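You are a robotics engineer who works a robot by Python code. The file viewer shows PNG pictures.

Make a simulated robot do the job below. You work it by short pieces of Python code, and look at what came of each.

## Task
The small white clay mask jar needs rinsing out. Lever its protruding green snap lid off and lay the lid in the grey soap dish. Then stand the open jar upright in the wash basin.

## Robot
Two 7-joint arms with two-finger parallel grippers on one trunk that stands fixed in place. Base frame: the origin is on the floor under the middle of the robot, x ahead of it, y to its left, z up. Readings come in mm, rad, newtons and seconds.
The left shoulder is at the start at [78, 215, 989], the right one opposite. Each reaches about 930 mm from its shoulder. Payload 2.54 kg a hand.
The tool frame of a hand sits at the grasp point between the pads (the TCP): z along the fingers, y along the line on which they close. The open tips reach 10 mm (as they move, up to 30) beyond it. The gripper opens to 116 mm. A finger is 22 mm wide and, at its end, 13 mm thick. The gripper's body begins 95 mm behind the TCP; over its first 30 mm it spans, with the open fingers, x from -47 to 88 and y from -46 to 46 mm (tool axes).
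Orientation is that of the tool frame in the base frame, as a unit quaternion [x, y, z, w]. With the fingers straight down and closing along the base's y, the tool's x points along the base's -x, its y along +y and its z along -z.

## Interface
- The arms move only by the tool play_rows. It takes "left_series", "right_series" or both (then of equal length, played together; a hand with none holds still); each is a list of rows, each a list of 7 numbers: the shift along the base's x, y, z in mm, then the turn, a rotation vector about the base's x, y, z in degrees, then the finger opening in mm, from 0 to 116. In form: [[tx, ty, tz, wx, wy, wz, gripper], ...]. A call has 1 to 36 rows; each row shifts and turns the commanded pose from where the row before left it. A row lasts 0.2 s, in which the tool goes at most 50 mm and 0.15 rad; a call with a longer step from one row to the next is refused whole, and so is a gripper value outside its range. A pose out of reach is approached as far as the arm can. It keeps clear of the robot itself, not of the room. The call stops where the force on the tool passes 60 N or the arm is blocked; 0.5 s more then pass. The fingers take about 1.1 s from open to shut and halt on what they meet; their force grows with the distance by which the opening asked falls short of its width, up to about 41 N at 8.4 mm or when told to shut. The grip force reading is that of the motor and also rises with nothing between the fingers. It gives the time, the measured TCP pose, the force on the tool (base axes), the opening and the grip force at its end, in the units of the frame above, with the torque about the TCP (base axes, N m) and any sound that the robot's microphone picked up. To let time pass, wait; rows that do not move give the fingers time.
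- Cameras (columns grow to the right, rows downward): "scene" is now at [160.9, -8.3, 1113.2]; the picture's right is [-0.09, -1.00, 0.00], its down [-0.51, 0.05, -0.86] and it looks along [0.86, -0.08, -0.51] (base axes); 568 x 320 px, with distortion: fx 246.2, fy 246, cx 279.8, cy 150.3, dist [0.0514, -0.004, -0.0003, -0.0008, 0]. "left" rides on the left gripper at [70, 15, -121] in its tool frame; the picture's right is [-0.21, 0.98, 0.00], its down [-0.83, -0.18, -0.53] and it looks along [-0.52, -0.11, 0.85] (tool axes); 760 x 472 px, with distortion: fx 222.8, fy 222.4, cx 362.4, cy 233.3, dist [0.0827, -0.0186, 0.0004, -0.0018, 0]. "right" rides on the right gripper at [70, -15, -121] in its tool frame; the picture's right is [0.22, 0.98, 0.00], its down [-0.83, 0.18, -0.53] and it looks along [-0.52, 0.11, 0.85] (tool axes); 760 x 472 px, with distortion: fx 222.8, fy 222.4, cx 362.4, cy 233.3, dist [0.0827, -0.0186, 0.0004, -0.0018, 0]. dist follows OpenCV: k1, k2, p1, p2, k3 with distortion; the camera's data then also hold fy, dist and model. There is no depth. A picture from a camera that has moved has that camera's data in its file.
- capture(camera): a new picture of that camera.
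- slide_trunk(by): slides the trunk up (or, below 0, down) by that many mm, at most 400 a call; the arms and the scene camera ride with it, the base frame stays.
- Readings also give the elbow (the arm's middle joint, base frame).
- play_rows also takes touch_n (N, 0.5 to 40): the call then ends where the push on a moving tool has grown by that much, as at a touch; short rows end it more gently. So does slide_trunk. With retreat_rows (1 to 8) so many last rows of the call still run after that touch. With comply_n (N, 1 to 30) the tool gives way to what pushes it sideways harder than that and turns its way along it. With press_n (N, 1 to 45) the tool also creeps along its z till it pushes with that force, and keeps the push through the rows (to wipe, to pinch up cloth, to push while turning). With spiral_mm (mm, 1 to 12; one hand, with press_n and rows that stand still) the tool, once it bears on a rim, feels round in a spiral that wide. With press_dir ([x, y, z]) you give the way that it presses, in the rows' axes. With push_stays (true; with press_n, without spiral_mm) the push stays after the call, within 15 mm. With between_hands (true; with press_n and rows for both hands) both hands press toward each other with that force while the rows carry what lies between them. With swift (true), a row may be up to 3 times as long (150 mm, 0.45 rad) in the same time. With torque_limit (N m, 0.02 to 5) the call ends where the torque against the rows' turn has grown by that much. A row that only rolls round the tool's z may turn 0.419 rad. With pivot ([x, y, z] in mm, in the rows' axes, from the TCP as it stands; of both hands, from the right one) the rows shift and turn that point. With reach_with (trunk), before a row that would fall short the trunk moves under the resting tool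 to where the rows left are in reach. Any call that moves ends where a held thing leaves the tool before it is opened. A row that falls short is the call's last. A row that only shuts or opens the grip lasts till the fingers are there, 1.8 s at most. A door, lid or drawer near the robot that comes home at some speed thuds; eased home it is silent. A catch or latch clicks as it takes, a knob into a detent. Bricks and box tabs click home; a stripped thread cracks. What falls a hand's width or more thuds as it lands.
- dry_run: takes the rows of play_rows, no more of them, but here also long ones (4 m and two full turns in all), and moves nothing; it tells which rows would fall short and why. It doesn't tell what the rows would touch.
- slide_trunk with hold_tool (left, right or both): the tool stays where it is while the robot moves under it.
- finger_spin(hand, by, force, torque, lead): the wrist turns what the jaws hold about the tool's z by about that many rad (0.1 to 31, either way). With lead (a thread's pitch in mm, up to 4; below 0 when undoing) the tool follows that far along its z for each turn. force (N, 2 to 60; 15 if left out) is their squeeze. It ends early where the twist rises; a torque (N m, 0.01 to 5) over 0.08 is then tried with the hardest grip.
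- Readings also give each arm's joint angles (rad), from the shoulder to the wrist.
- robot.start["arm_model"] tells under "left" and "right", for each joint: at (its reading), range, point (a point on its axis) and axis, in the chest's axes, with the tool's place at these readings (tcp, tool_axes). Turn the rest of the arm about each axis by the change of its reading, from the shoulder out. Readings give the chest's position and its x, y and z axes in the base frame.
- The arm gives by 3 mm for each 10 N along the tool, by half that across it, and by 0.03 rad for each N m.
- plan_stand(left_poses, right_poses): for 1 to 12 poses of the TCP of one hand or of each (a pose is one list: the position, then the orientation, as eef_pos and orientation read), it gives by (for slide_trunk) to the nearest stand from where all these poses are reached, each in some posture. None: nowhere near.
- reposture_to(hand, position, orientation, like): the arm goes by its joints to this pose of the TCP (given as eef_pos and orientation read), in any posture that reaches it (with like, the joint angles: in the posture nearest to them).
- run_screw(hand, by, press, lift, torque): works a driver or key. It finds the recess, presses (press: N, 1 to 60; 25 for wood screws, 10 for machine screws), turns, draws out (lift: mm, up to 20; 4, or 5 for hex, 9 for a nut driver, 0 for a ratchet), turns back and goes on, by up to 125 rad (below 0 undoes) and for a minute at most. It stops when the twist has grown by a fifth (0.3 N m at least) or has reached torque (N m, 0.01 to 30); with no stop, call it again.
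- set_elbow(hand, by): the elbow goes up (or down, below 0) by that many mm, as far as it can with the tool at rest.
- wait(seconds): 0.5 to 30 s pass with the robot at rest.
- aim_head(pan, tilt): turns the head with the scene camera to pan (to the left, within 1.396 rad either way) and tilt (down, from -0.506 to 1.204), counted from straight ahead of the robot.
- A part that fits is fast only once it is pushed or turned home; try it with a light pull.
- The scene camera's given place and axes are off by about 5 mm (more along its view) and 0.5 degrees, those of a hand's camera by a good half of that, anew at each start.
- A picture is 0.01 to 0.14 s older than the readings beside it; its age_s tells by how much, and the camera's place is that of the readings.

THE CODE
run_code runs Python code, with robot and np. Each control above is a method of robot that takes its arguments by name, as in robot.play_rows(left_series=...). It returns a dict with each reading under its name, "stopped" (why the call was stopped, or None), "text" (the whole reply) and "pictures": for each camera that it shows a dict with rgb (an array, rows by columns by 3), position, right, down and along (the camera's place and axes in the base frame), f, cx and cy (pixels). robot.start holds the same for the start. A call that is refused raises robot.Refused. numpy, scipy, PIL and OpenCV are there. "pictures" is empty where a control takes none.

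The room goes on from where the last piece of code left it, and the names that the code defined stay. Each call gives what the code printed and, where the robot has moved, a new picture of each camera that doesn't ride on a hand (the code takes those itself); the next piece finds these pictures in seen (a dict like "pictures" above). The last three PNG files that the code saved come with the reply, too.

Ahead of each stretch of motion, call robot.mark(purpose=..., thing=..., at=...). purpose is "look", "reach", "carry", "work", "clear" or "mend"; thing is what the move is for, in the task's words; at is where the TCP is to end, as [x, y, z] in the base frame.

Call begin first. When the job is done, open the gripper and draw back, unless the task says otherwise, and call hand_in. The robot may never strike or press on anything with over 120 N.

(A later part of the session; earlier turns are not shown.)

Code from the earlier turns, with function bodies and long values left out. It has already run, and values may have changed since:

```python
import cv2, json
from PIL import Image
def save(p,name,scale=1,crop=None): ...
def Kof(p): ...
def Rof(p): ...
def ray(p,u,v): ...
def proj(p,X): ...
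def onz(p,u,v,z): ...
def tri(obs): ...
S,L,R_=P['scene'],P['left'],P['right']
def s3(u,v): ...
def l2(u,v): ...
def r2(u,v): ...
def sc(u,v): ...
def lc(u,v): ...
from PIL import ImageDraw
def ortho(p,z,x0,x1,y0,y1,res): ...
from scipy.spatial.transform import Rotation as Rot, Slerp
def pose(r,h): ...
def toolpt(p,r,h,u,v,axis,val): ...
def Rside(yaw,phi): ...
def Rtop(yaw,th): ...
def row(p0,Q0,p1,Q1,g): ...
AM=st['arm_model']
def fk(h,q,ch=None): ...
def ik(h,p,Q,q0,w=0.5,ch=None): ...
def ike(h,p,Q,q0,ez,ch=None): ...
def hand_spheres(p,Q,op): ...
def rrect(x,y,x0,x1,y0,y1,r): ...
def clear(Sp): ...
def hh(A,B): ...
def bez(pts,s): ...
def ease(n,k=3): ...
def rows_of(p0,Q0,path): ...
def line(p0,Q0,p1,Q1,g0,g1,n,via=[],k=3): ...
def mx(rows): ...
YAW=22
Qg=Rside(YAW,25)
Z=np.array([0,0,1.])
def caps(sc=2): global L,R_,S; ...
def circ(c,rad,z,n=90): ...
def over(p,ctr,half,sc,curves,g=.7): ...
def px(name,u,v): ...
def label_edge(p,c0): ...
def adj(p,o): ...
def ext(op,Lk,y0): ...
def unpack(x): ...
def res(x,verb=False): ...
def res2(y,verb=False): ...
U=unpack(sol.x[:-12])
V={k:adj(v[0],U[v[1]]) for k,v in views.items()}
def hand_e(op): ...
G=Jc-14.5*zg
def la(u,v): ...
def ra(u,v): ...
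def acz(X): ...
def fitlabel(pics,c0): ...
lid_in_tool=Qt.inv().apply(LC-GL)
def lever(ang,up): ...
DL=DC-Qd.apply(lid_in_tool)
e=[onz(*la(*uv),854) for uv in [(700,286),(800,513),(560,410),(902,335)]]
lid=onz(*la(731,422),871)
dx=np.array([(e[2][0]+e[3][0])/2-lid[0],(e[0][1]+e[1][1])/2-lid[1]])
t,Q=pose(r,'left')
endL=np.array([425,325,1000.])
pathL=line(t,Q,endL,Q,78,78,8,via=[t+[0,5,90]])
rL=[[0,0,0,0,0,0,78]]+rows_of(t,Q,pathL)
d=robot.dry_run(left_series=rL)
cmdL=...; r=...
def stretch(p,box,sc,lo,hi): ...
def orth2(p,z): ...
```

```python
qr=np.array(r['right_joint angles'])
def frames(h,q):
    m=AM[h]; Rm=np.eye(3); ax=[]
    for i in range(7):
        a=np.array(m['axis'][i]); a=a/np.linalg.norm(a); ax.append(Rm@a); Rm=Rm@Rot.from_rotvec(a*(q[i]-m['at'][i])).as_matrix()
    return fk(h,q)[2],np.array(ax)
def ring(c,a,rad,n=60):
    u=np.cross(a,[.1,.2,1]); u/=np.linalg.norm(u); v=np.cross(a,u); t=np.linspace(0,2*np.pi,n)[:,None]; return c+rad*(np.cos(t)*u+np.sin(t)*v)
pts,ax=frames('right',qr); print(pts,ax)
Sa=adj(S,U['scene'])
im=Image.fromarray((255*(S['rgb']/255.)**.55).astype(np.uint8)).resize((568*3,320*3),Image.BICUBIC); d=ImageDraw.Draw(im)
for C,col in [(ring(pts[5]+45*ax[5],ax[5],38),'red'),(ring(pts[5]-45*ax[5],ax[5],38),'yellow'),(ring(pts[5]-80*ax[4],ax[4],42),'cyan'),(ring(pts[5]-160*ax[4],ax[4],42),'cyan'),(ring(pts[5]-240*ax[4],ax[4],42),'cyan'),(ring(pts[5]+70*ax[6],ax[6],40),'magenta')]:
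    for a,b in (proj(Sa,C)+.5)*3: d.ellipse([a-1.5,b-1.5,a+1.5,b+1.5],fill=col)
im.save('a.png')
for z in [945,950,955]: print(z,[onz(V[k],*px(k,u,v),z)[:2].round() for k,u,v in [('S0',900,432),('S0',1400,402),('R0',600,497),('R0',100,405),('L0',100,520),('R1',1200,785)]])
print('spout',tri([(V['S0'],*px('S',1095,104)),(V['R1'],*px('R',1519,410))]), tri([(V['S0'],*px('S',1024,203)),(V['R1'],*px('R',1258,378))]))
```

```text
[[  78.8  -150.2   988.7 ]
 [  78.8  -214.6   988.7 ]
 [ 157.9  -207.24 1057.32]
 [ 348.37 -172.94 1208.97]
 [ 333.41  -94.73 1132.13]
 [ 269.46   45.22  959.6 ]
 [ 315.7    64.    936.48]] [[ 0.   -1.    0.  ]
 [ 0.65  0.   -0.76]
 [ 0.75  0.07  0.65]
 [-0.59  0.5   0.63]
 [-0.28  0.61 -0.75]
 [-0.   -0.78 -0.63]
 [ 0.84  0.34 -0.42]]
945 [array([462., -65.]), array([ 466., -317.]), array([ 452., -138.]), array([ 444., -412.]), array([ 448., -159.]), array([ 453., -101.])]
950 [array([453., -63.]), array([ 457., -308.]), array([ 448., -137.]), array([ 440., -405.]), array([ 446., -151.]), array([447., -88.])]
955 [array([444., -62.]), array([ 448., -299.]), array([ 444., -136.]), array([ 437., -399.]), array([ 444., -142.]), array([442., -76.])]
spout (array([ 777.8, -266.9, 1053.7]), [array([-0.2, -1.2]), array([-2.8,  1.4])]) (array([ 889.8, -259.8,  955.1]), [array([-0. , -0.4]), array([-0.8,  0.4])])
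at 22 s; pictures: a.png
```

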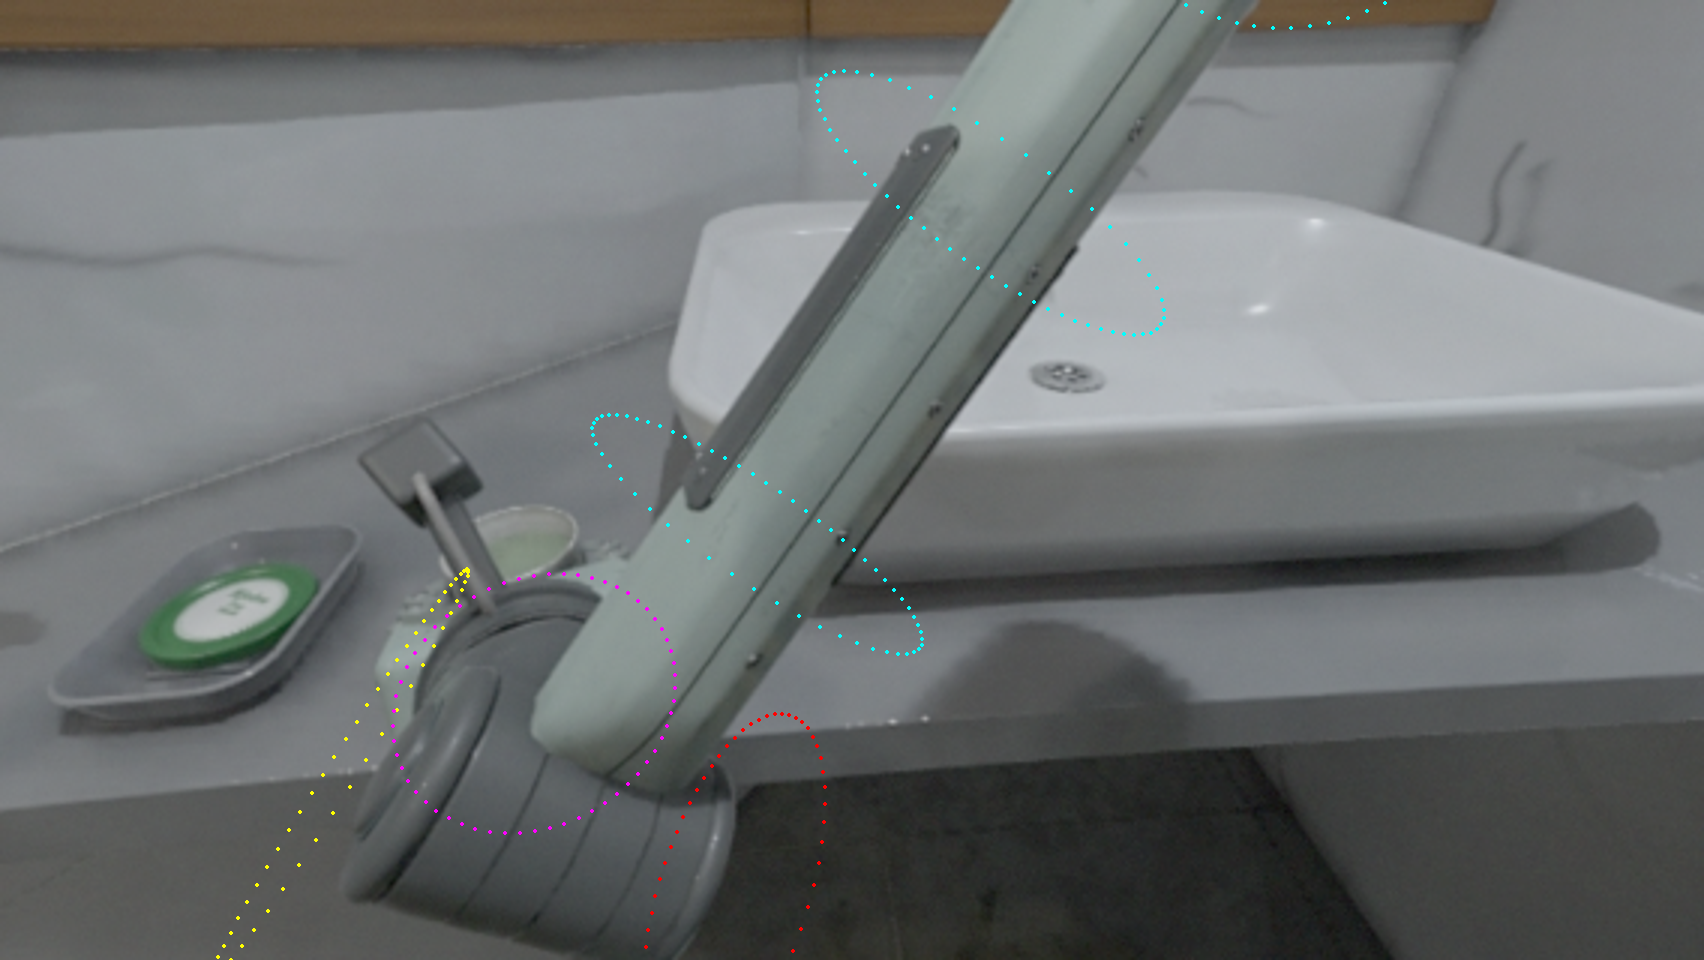

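```python
jar_in_tool=Qg.inv().apply(np.array([480,130,833.])-G)
def allsph(p,Q,op,q):
    A=hand_spheres(p,Q,op); A[-3:,3]=[42,40,43]
    jb=p+Q.apply(jar_in_tool); Jp=np.vstack([circ(jb,32,jb[2],16),circ(jb,32,jb[2]+49,16)])
    pts=fk('right',q)[2]; F=np.linspace(pts[5],pts[3],15)
    return A,np.c_[Jp,np.zeros(32)],np.c_[F,np.linspace(30,45,15)]
for yaw in [30]:
    Qb=Rside(yaw,25); B=np.array([718,-150,857.])-Qb.apply(jar_in_tool); BH=B+28*Z
    ctrl=[G,G+[0,5,130],G+[30,0,250],BH+[-50,40,170],BH+[0,0,90],BH]
    ss=np.linspace(0,1,400); C=np.array([bez(ctrl,s) for s in ss]); al=np.r_[0,np.cumsum(np.linalg.norm(np.diff(C,axis=0),axis=1))]
    pathR=[(bez(ctrl,np.interp(s*al[-1],al,ss)),Rside(YAW+(yaw-YAW)*np.clip((s-.2)/.7,0,1),25),45) for s in ease(24,4)]
    q=qr
    for a in pathR+[(B,Qb,45)]:
        q,e=ik('right',a[0],a[1],q); A,Jp,F=allsph(a[0],a[1],62,q)
        print(a[0].round(),clear(A)[0],clear(Jp)[0],clear(F)[0],hh(A,hand_spheres(*cmdL)),q,F[-1,:3].round())
    rR=rows_of(G,Qg,pathR); print(mx(rR)); print(robot.dry_run(right_series=rR+[[0,0,-10,0,0,0,45]]*4)['text'])
```

```text
[466. 126. 867.] 37.0 64.0 141.0 167 [ 2.3  -0.06 -2.09  2.28 -2.46  1.27  2.36] [ 345. -176. 1214.]
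[467. 126. 881.] 33.0 60.0 147.0 159 [ 2.33 -0.04 -2.06  2.28 -2.42  1.25  2.33] [ 339. -183. 1222.]
[468. 126. 901.] 27.0 54.0 155.0 148 [ 2.37 -0.01 -2.03  2.28 -2.37  1.22  2.29] [ 329. -195. 1233.]
[471. 125. 928.] 18.0 50.0 165.0 137 [ 2.42  0.04 -2.    2.27 -2.31  1.17  2.22] [ 317. -212. 1246.]
[476. 121. 954.] 14.0 46.0 173.0 133 [ 2.46  0.1  -1.97  2.26 -2.24  1.13  2.15] [ 304. -231. 1257.]
[484. 113. 978.] 19.0 37.0 178.0 137 [ 2.5   0.16 -1.96  2.24 -2.19  1.08  2.07] [ 293. -253. 1264.]
[ 495.  102. 1000.] 35.0 34.0 181.0 146 [ 2.53  0.23 -1.97  2.23 -2.15  1.02  1.98] [ 283. -277. 1267.]
[ 508.   87. 1018.] 49.0 41.0 183.0 159 [ 2.55  0.3  -1.99  2.22 -2.12  0.96  1.89] [ 274. -302. 1266.]
[ 523.   69. 1032.] 62.0 54.0 184.0 170 [ 2.56  0.37 -2.01  2.2  -2.1   0.9   1.8 ] [ 267. -326. 1263.]
[ 539.   49. 1042.] 74.0 64.0 184.0 187 [ 2.57  0.44 -2.04  2.18 -2.09  0.85  1.71] [ 262. -348. 1256.]
[ 555.   29. 1049.] 81.0 70.0 183.0 208 [ 2.57  0.5  -2.08  2.16 -2.08  0.79  1.63] [ 257. -369. 1249.]
[ 572.    8. 1052.] 82.0 73.0 180.0 232 [ 2.57  0.56 -2.12  2.14 -2.07  0.73  1.55] [ 253. -387. 1240.]
[ 588.  -13. 1052.] 83.0 74.0 176.0 257 [ 2.56  0.62 -2.16  2.12 -2.06  0.67  1.46] [ 249. -403. 1230.]
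[ 605.  -35. 1050.] 85.0 78.0 170.0 283 [ 2.56  0.66 -2.2   2.09 -2.05  0.62  1.38] [ 246. -417. 1220.]
[ 621.  -56. 1045.] 89.0 85.0 163.0 309 [ 2.55  0.7  -2.24  2.06 -2.03  0.56  1.3 ] [ 245. -429. 1211.]
[ 637.  -76. 1037.] 95.0 94.0 156.0 335 [ 2.53  0.74 -2.28  2.02 -2.02  0.5   1.22] [ 244. -439. 1202.]
[ 653.  -95. 1027.] 101.0 105.0 146.0 361 [ 2.51  0.76 -2.32  1.99 -2.    0.43  1.15] [ 244. -446. 1193.]
[ 668. -114. 1014.] 108.0 116.0 134.0 386 [ 2.49  0.79 -2.36  1.95 -1.99  0.37  1.09] [ 246. -452. 1185.]
[ 681. -130.  997.] 106.0 120.0 120.0 410 [ 2.46  0.8  -2.4   1.91 -2.    0.31  1.04] [ 250. -457. 1176.]
[ 692. -143.  977.] 91.0 99.0 104.0 432 [ 2.41  0.82 -2.41  1.88 -2.03  0.27  1.02] [ 256. -461. 1164.]
[ 701. -152.  952.] 73.0 75.0 83.0 449 [ 2.33  0.85 -2.38  1.86 -2.11  0.25  1.04] [ 264. -468. 1144.]
[ 704. -155.  933.] 59.0 56.0 66.0 457 [ 2.25  0.88 -2.33  1.86 -2.2   0.26  1.07] [ 270. -474. 1126.]
[ 705. -156.  919.] 49.0 43.0 53.0 460 [ 2.19  0.89 -2.3   1.86 -2.26  0.27  1.09] [ 274. -478. 1113.]
[ 705. -156.  913.] 44.0 36.0 47.0 461 [ 2.17  0.9  -2.28  1.86 -2.29  0.28  1.1 ] [ 276. -480. 1106.]
[ 705. -156.  885.] 17.0 8.0 21.0 467 [ 2.05  0.93 -2.2   1.86 -2.41  0.3   1.15] [ 282. -486. 1080.]
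(np.float64(27.0), np.float64(0.009))
every row is in reach
at 22 s; pictures: scene
```

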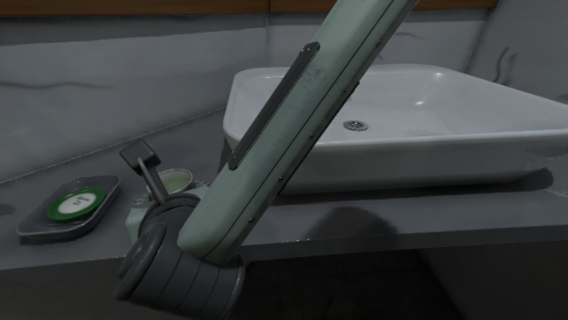

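```python
yaw=33
Qb=Rside(yaw,25); B=np.array([718,-150,857.])-Qb.apply(jar_in_tool); BH=B+30*Z
ctrl=[G,G+[0,15,130],G+[25,15,250],BH+[-50,40,160],BH+[0,0,90],BH]
C=np.array([bez(ctrl,s) for s in ss]); al=np.r_[0,np.cumsum(np.linalg.norm(np.diff(C,axis=0),axis=1))]
pathR=[(bez(ctrl,np.interp(s*al[-1],al,ss)),Rside(YAW+(yaw-YAW)*np.clip((s-.2)/.7,0,1),25),45) for s in ease(24,4)]
rR=rows_of(G,Qg,pathR); d=robot.dry_run(right_series=rR+[[0,0,-10,0,0,0,45]]*4); print(d['text'])
if d['text'].startswith('every'):
    robot.mark(purpose='carry',thing='open clay mask jar',at=B.round().tolist())
    r=robot.play_rows(right_series=rR); print(r['text']); cmdR=pathR[-1]; caps(); save(S,'s.png',3)
    q=np.array(r['right_joint angles'])
    for dz in [0,15,30,38]:
        q,e=ik('right',BH-dz*Z,Qb,q); A,Jp,F=allsph(BH-dz*Z,Qb,62,q); print(dz,clear(A)[0],clear(F)[0],q)
```

```text
every row is in reach
time: 26.9
left_eef_pos: [424.9, 325.8, 1000.6]
left_orientation: [0.702, -0.7, 0.093, 0.092]
left_force: [-0.2, 0.9, 1.0]
left_ft_torque: [0.01, 0.01, 0.0]
left_opening: 77.7
left_gripper_force: 0.1
left_joint angles: [-0.36, 1.939, 0.822, 1.82, 2.264, -1.738, 2.162]
left_elbow: [141.1, 539.0, 1117.2]
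right_eef_pos: [706.1, -157.8, 915.6]
right_orientation: [0.808, 0.237, 0.517, -0.152]
right_force: [0.2, -1.2, -1.2]
right_ft_torque: [-0.01, 0.02, 0.02]
right_opening: 62.2
right_gripper_force: 41.2
right_joint angles: [2.046, 0.958, -2.117, 1.827, -2.014, 0.295, 0.733]
right_elbow: [274.1, -492.1, 1077.7]
right joints allow a turn about the tool's z of: [2.618, -4.712]
trunk travel left (down, up): [-226.0, 63.0]
chest position: [48.9, 0.3, 988.8]
chest axes: [[1.0, 0.0, -0.0002], [0.0, 1.0, 0.0001], [0.0002, -0.0001, 1.0]]
head pan, tilt: [-0.089, 0.534]
0 47.0 45.0 [ 2.06  0.96 -2.13  1.83 -1.99  0.29  0.71]
15 32.0 31.0 [ 2.    0.97 -2.1   1.83 -2.07  0.29  0.76]
30 17.0 18.0 [ 1.95  0.97 -2.07  1.83 -2.14  0.29  0.8 ]
38 9.0 11.0 [ 1.91  0.98 -2.05  1.83 -2.18  0.29  0.82]
at 27 s; pictures: scene, l.png, r.png, s.png
```

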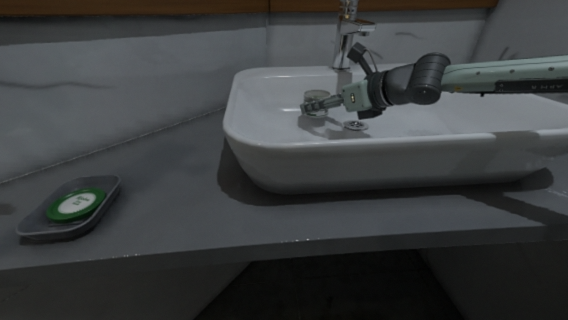

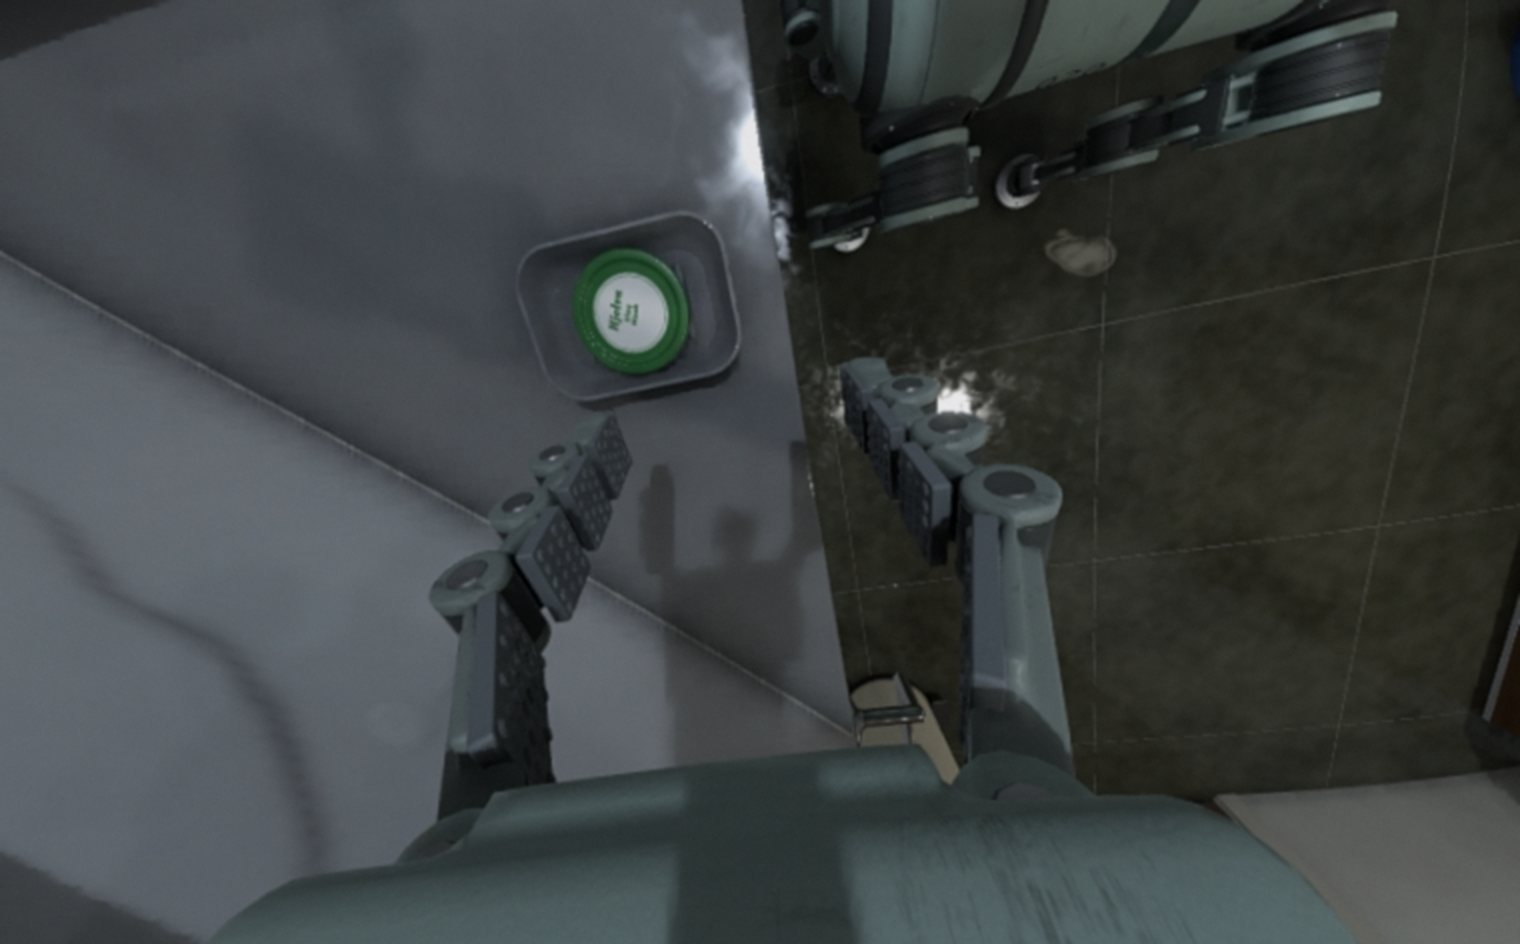

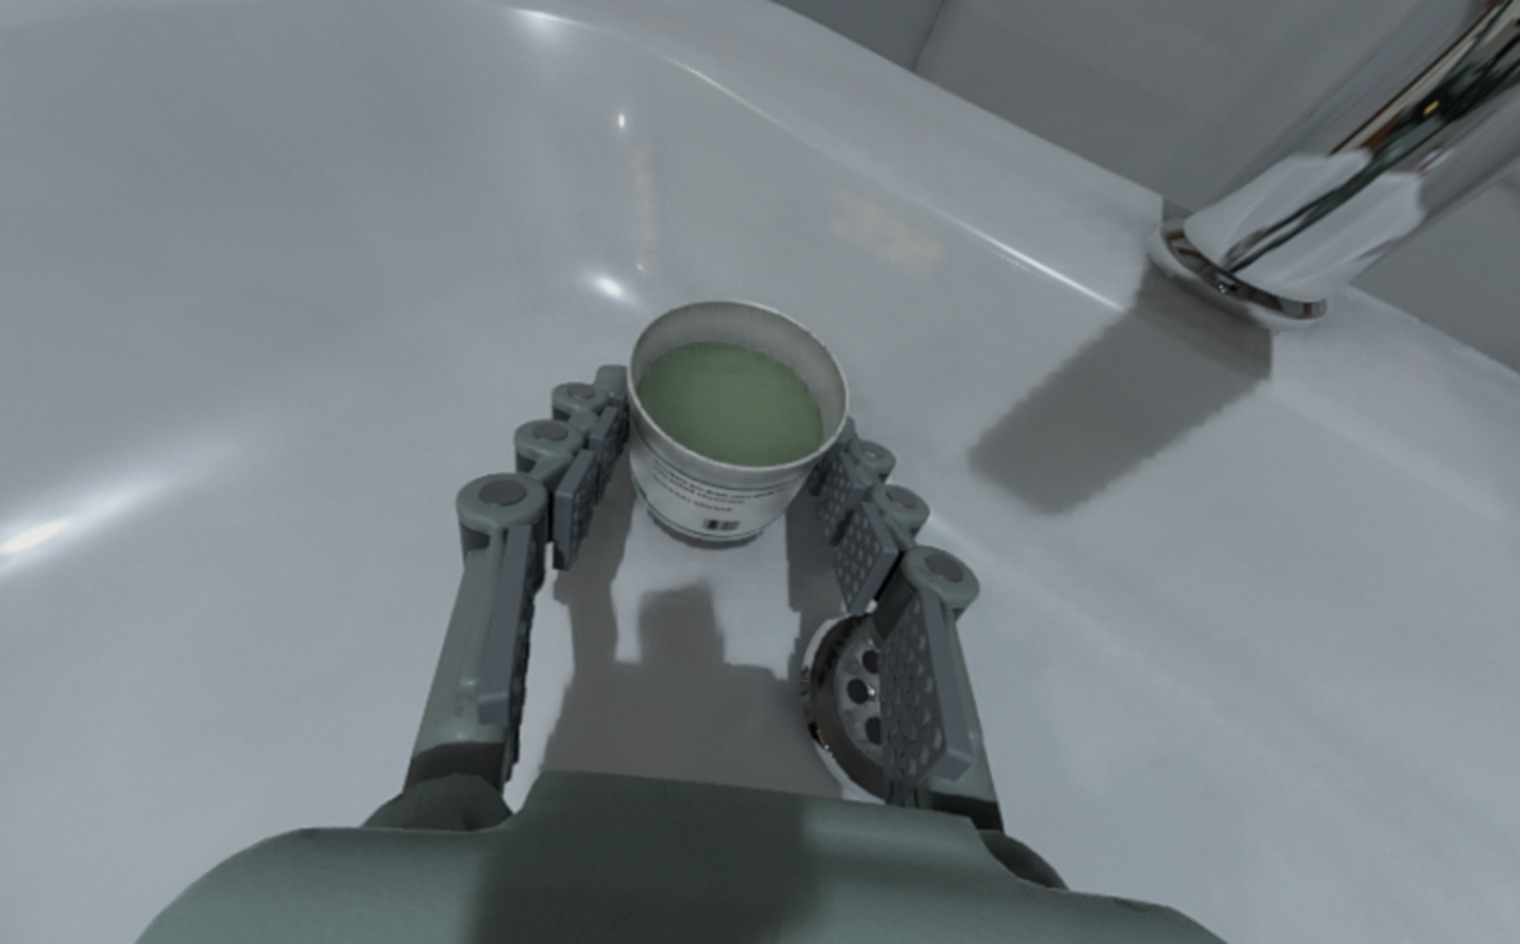

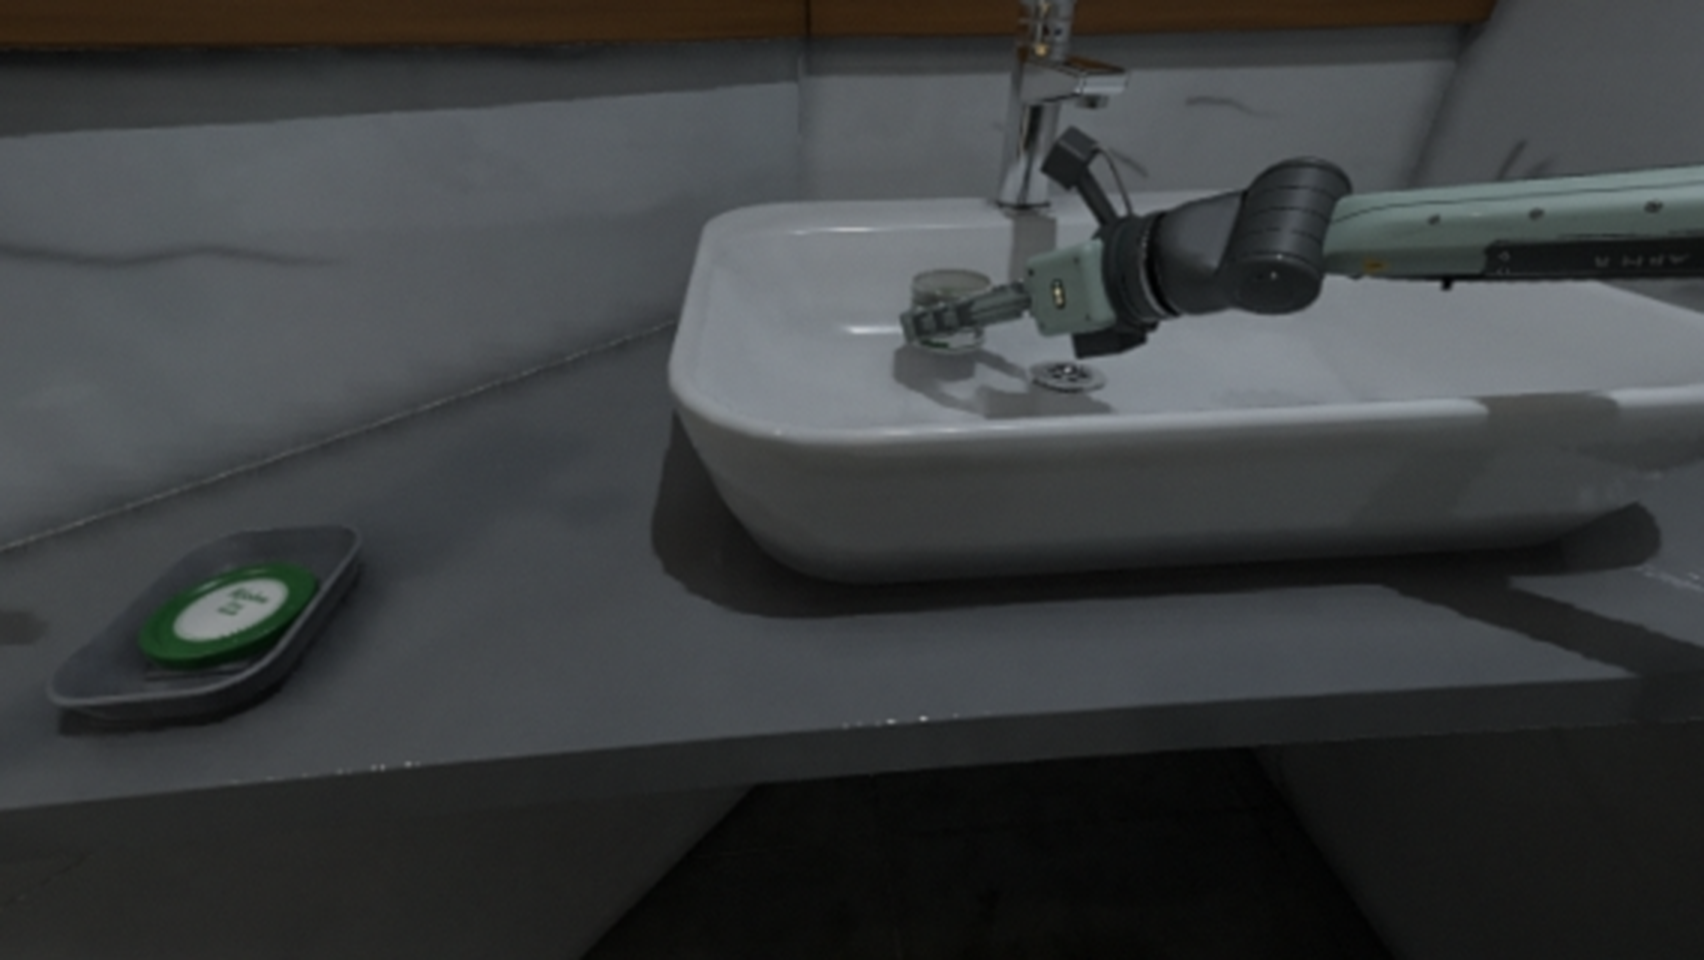

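```python
rR=[[0,0,-4.5,0,0,0,45]]*4+[[0,0,-2.5,0,0,0,45]]*8
r=robot.play_rows(right_series=rR,touch_n=3); print(r['text']); caps(); save(S,'s.png',3)
t,Q=pose(r,'right'); print(t+Q.apply(jar_in_tool)); A,Jp,F=allsph(t,Q,62,np.array(r['right_joint angles'])); print(clear(A),clear(F))
```

```text
time: 29.5
left_eef_pos: [424.8, 325.8, 1000.6]
left_orientation: [0.702, -0.7, 0.093, 0.092]
left_force: [-0.2, -0.3, 0.9]
left_ft_torque: [-0.04, -0.01, -0.01]
left_opening: 77.7
left_gripper_force: 0.1
left_joint angles: [-0.36, 1.939, 0.822, 1.822, 2.262, -1.737, 2.162]
left_elbow: [142.7, 532.0, 1113.4]
right_eef_pos: [705.9, -158.5, 885.0]
right_orientation: [0.809, 0.236, 0.516, -0.152]
right_force: [0.3, -0.1, 0.1]
right_ft_torque: [0.03, -0.01, 0.03]
right_opening: 62.2
right_gripper_force: 40.7
right_joint angles: [1.946, 0.972, -2.072, 1.829, -2.162, 0.286, 0.824]
right_elbow: [275.6, -493.4, 1060.2]
right joints allow a turn about the tool's z of: [2.618, -4.712]
trunk travel left (down, up): [-227.0, 62.0]
chest position: [47.7, 1.1, 989.8]
chest axes: [[1.0, 0.0, 0.0], [0.0, 1.0, 0.0001], [0.0, -0.0001, 1.0]]
head pan, tilt: [-0.089, 0.534]
stopped in row 11 (right hand): the force on the tool changed by as much as was asked; the commanded pose now lies on the row's line, as far along as the tool got
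[ 718.56 -151.65  857.39]
[ 17.  33. 280.] [ 17. 120. 490.]
at 30 s; pictures: scene, l.png, r.png, s.png
```

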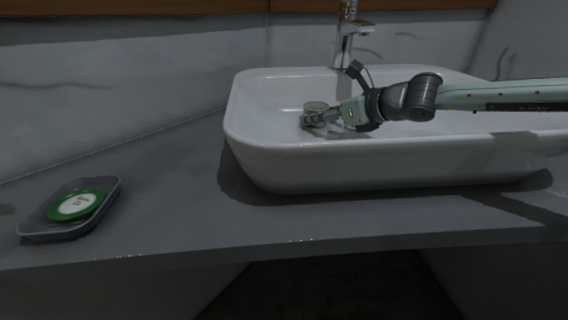

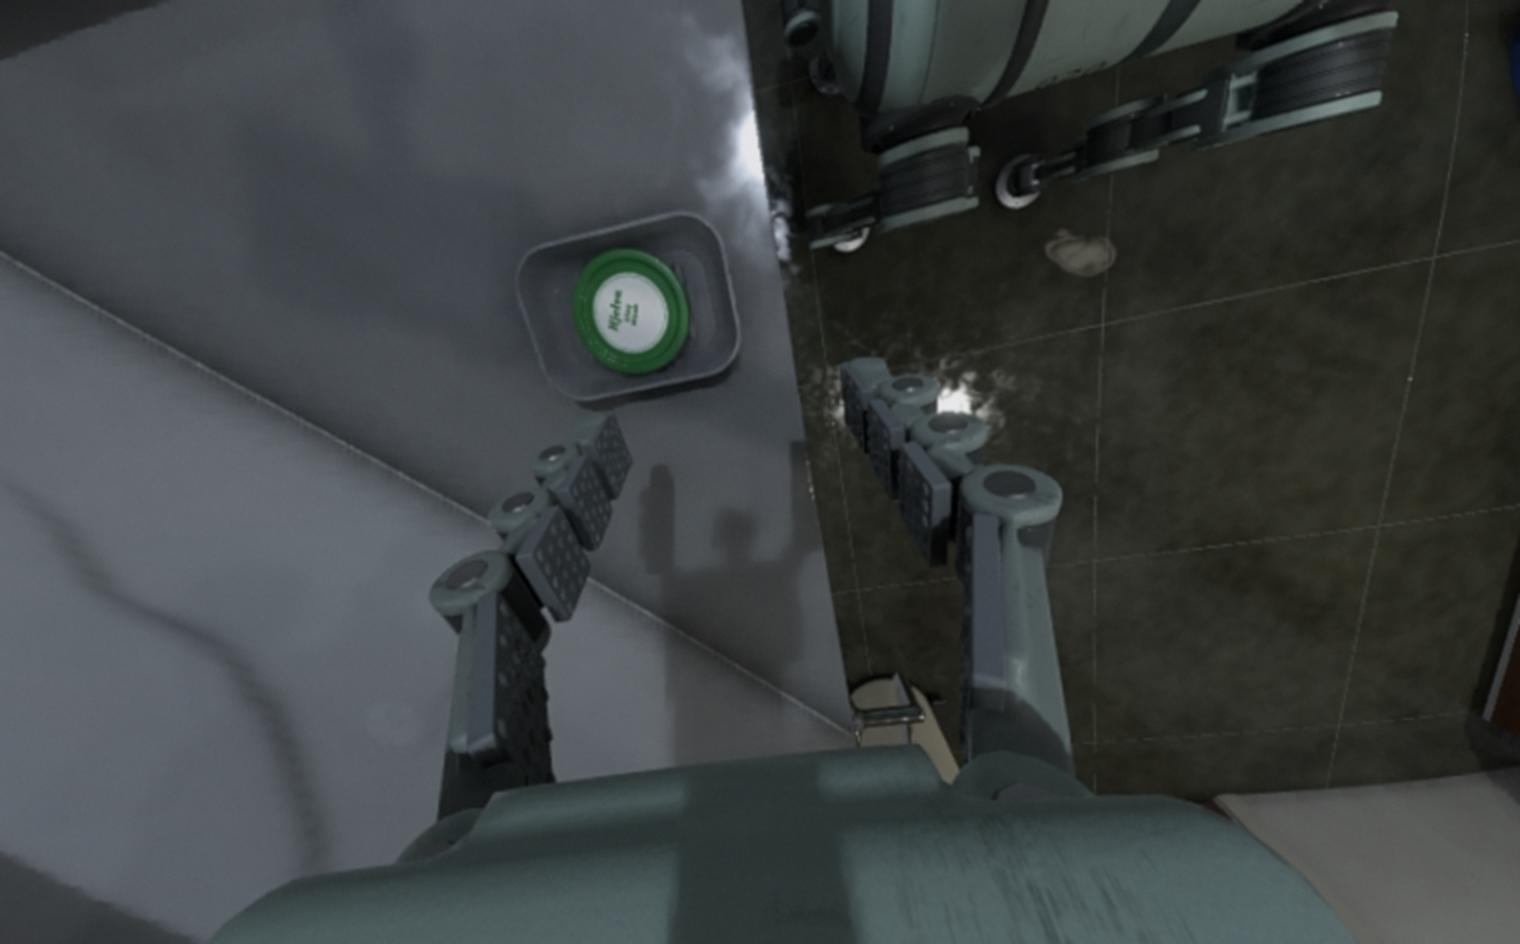

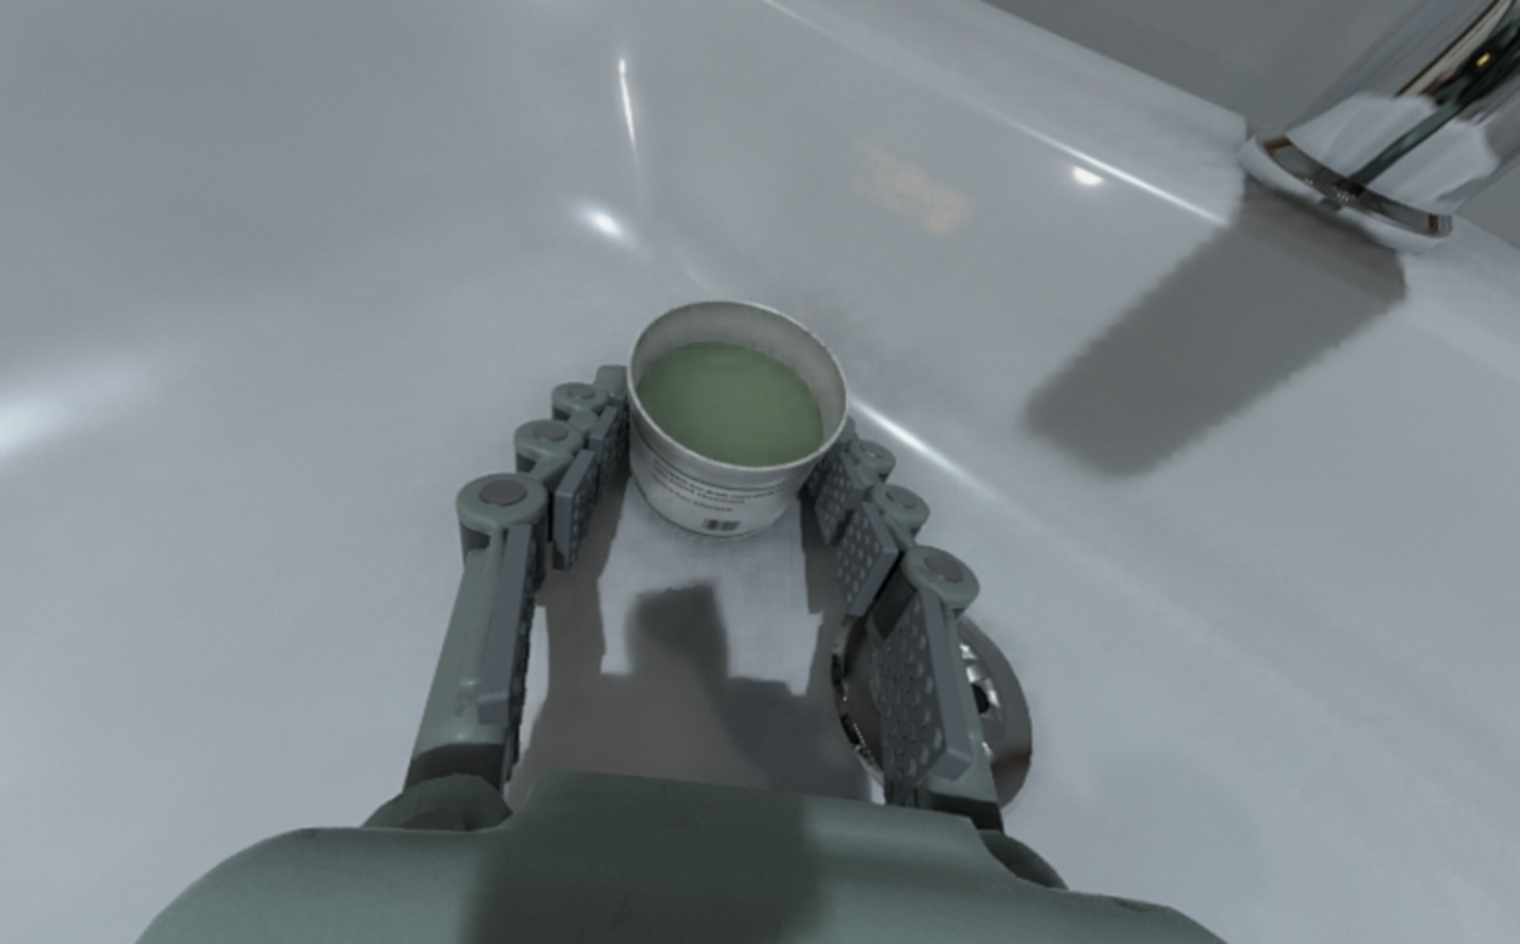

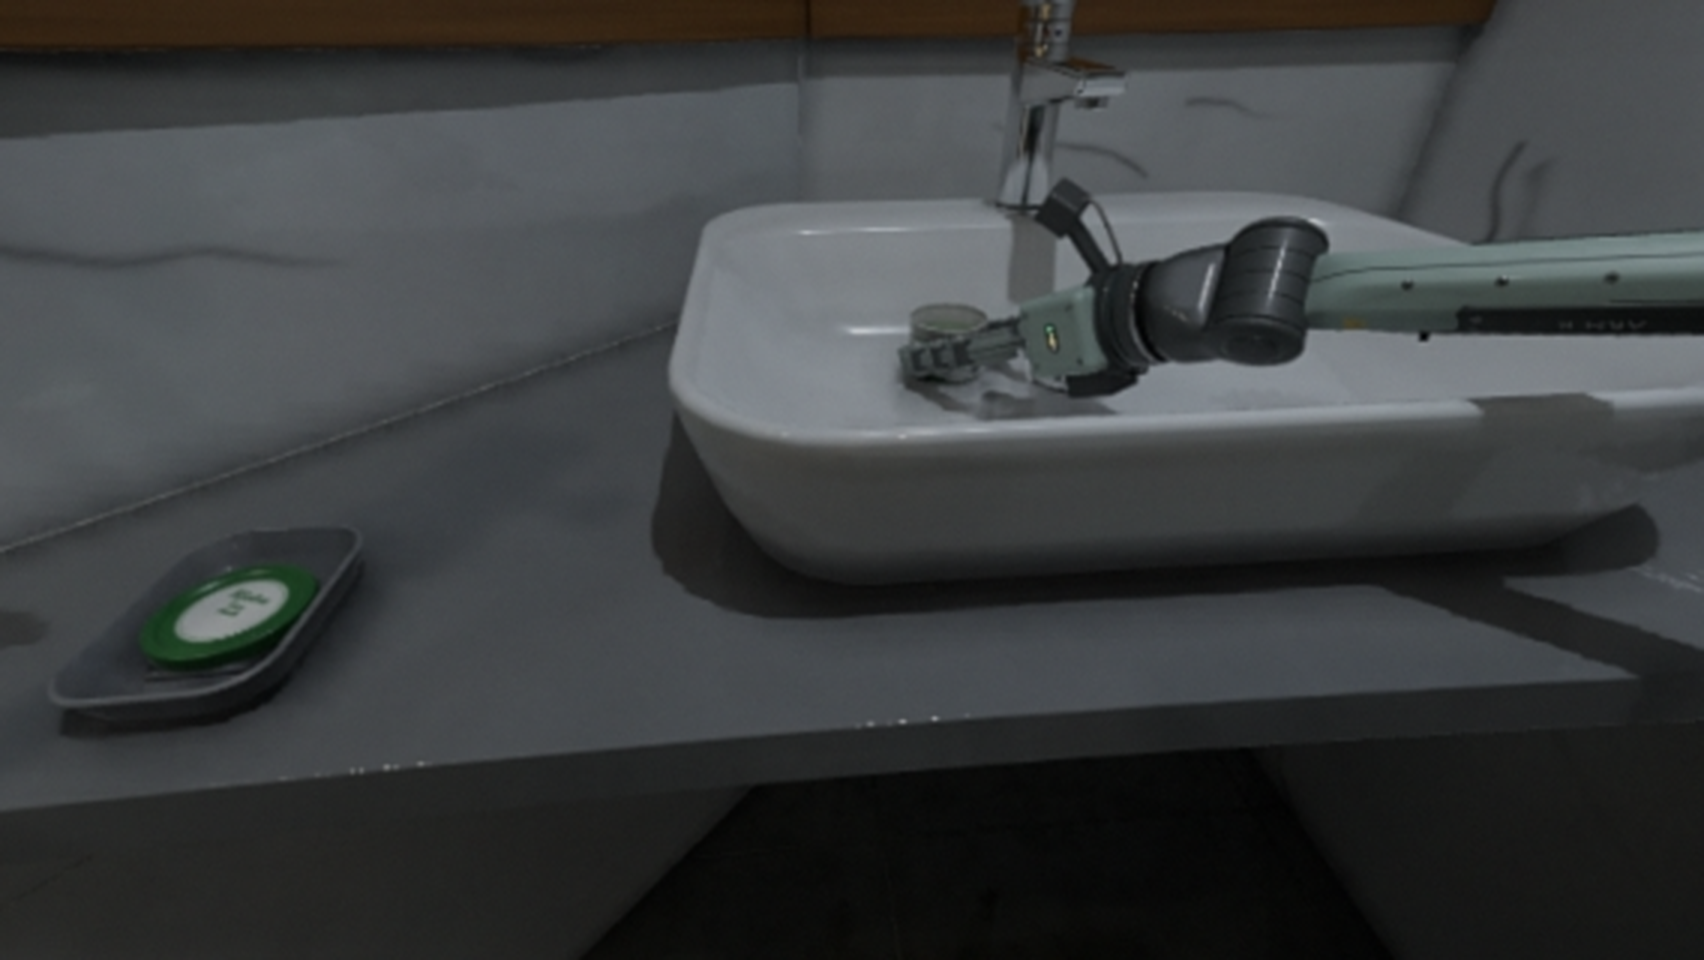

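```python
endR=t+[-105,-55,165]
pathR=line(t,Q,endR,Q,92,92,10,via=[t+[-15,-10,95]])
rR=[[0,0,0,0,0,0,92]]+rows_of(t,Q,pathR)
print([clear(hand_spheres(*a))[0] for a in pathR])
d=robot.dry_run(right_series=rR); print(d['text'])
if d['text'].startswith('every'):
    robot.mark(purpose='clear',thing='open clay mask jar',at=endR.round().tolist())
    r=robot.play_rows(right_series=rR); print(r['text']); caps(); save(S,'s.png',3)
```

```text
[np.float64(27.0), np.float64(35.0), np.float64(47.0), np.float64(61.0), np.float64(75.0), np.float64(84.0), np.float64(91.0), np.float64(97.0), np.float64(102.0), np.float64(106.0)]
every row is in reach
time: 32.6
left_eef_pos: [424.8, 325.9, 1000.6]
left_orientation: [0.702, -0.7, 0.093, 0.092]
left_force: [0.4, -0.1, -0.1]
left_ft_torque: [-0.01, 0.01, 0.02]
left_opening: 77.7
left_gripper_force: 0.1
left_joint angles: [-0.361, 1.937, 0.82, 1.824, 2.262, -1.735, 2.162]
left_elbow: [139.2, 537.7, 1115.4]
right_eef_pos: [599.9, -213.3, 1050.9]
right_orientation: [0.808, 0.236, 0.517, -0.152]
right_force: [0.1, -0.7, 0.0]
right_ft_torque: [-0.01, 0.03, -0.02]
right_opening: 92.1
right_gripper_force: 0.0
right_joint angles: [2.407, 1.264, -2.035, 2.044, -1.485, 0.654, 0.307]
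right_elbow: [163.1, -542.9, 1076.5]
right joints allow a turn about the tool's z of: [2.618, -3.316]
trunk travel left (down, up): [-227.0, 62.0]
chest position: [46.9, -0.1, 991.4]
chest axes: [[1.0, 0.0, 0.0001], [0.0, 1.0, 0.0], [-0.0001, 0.0, 1.0]]
head pan, tilt: [-0.089, 0.534]
at 33 s; pictures: scene, l.png, r.png, s.png
```

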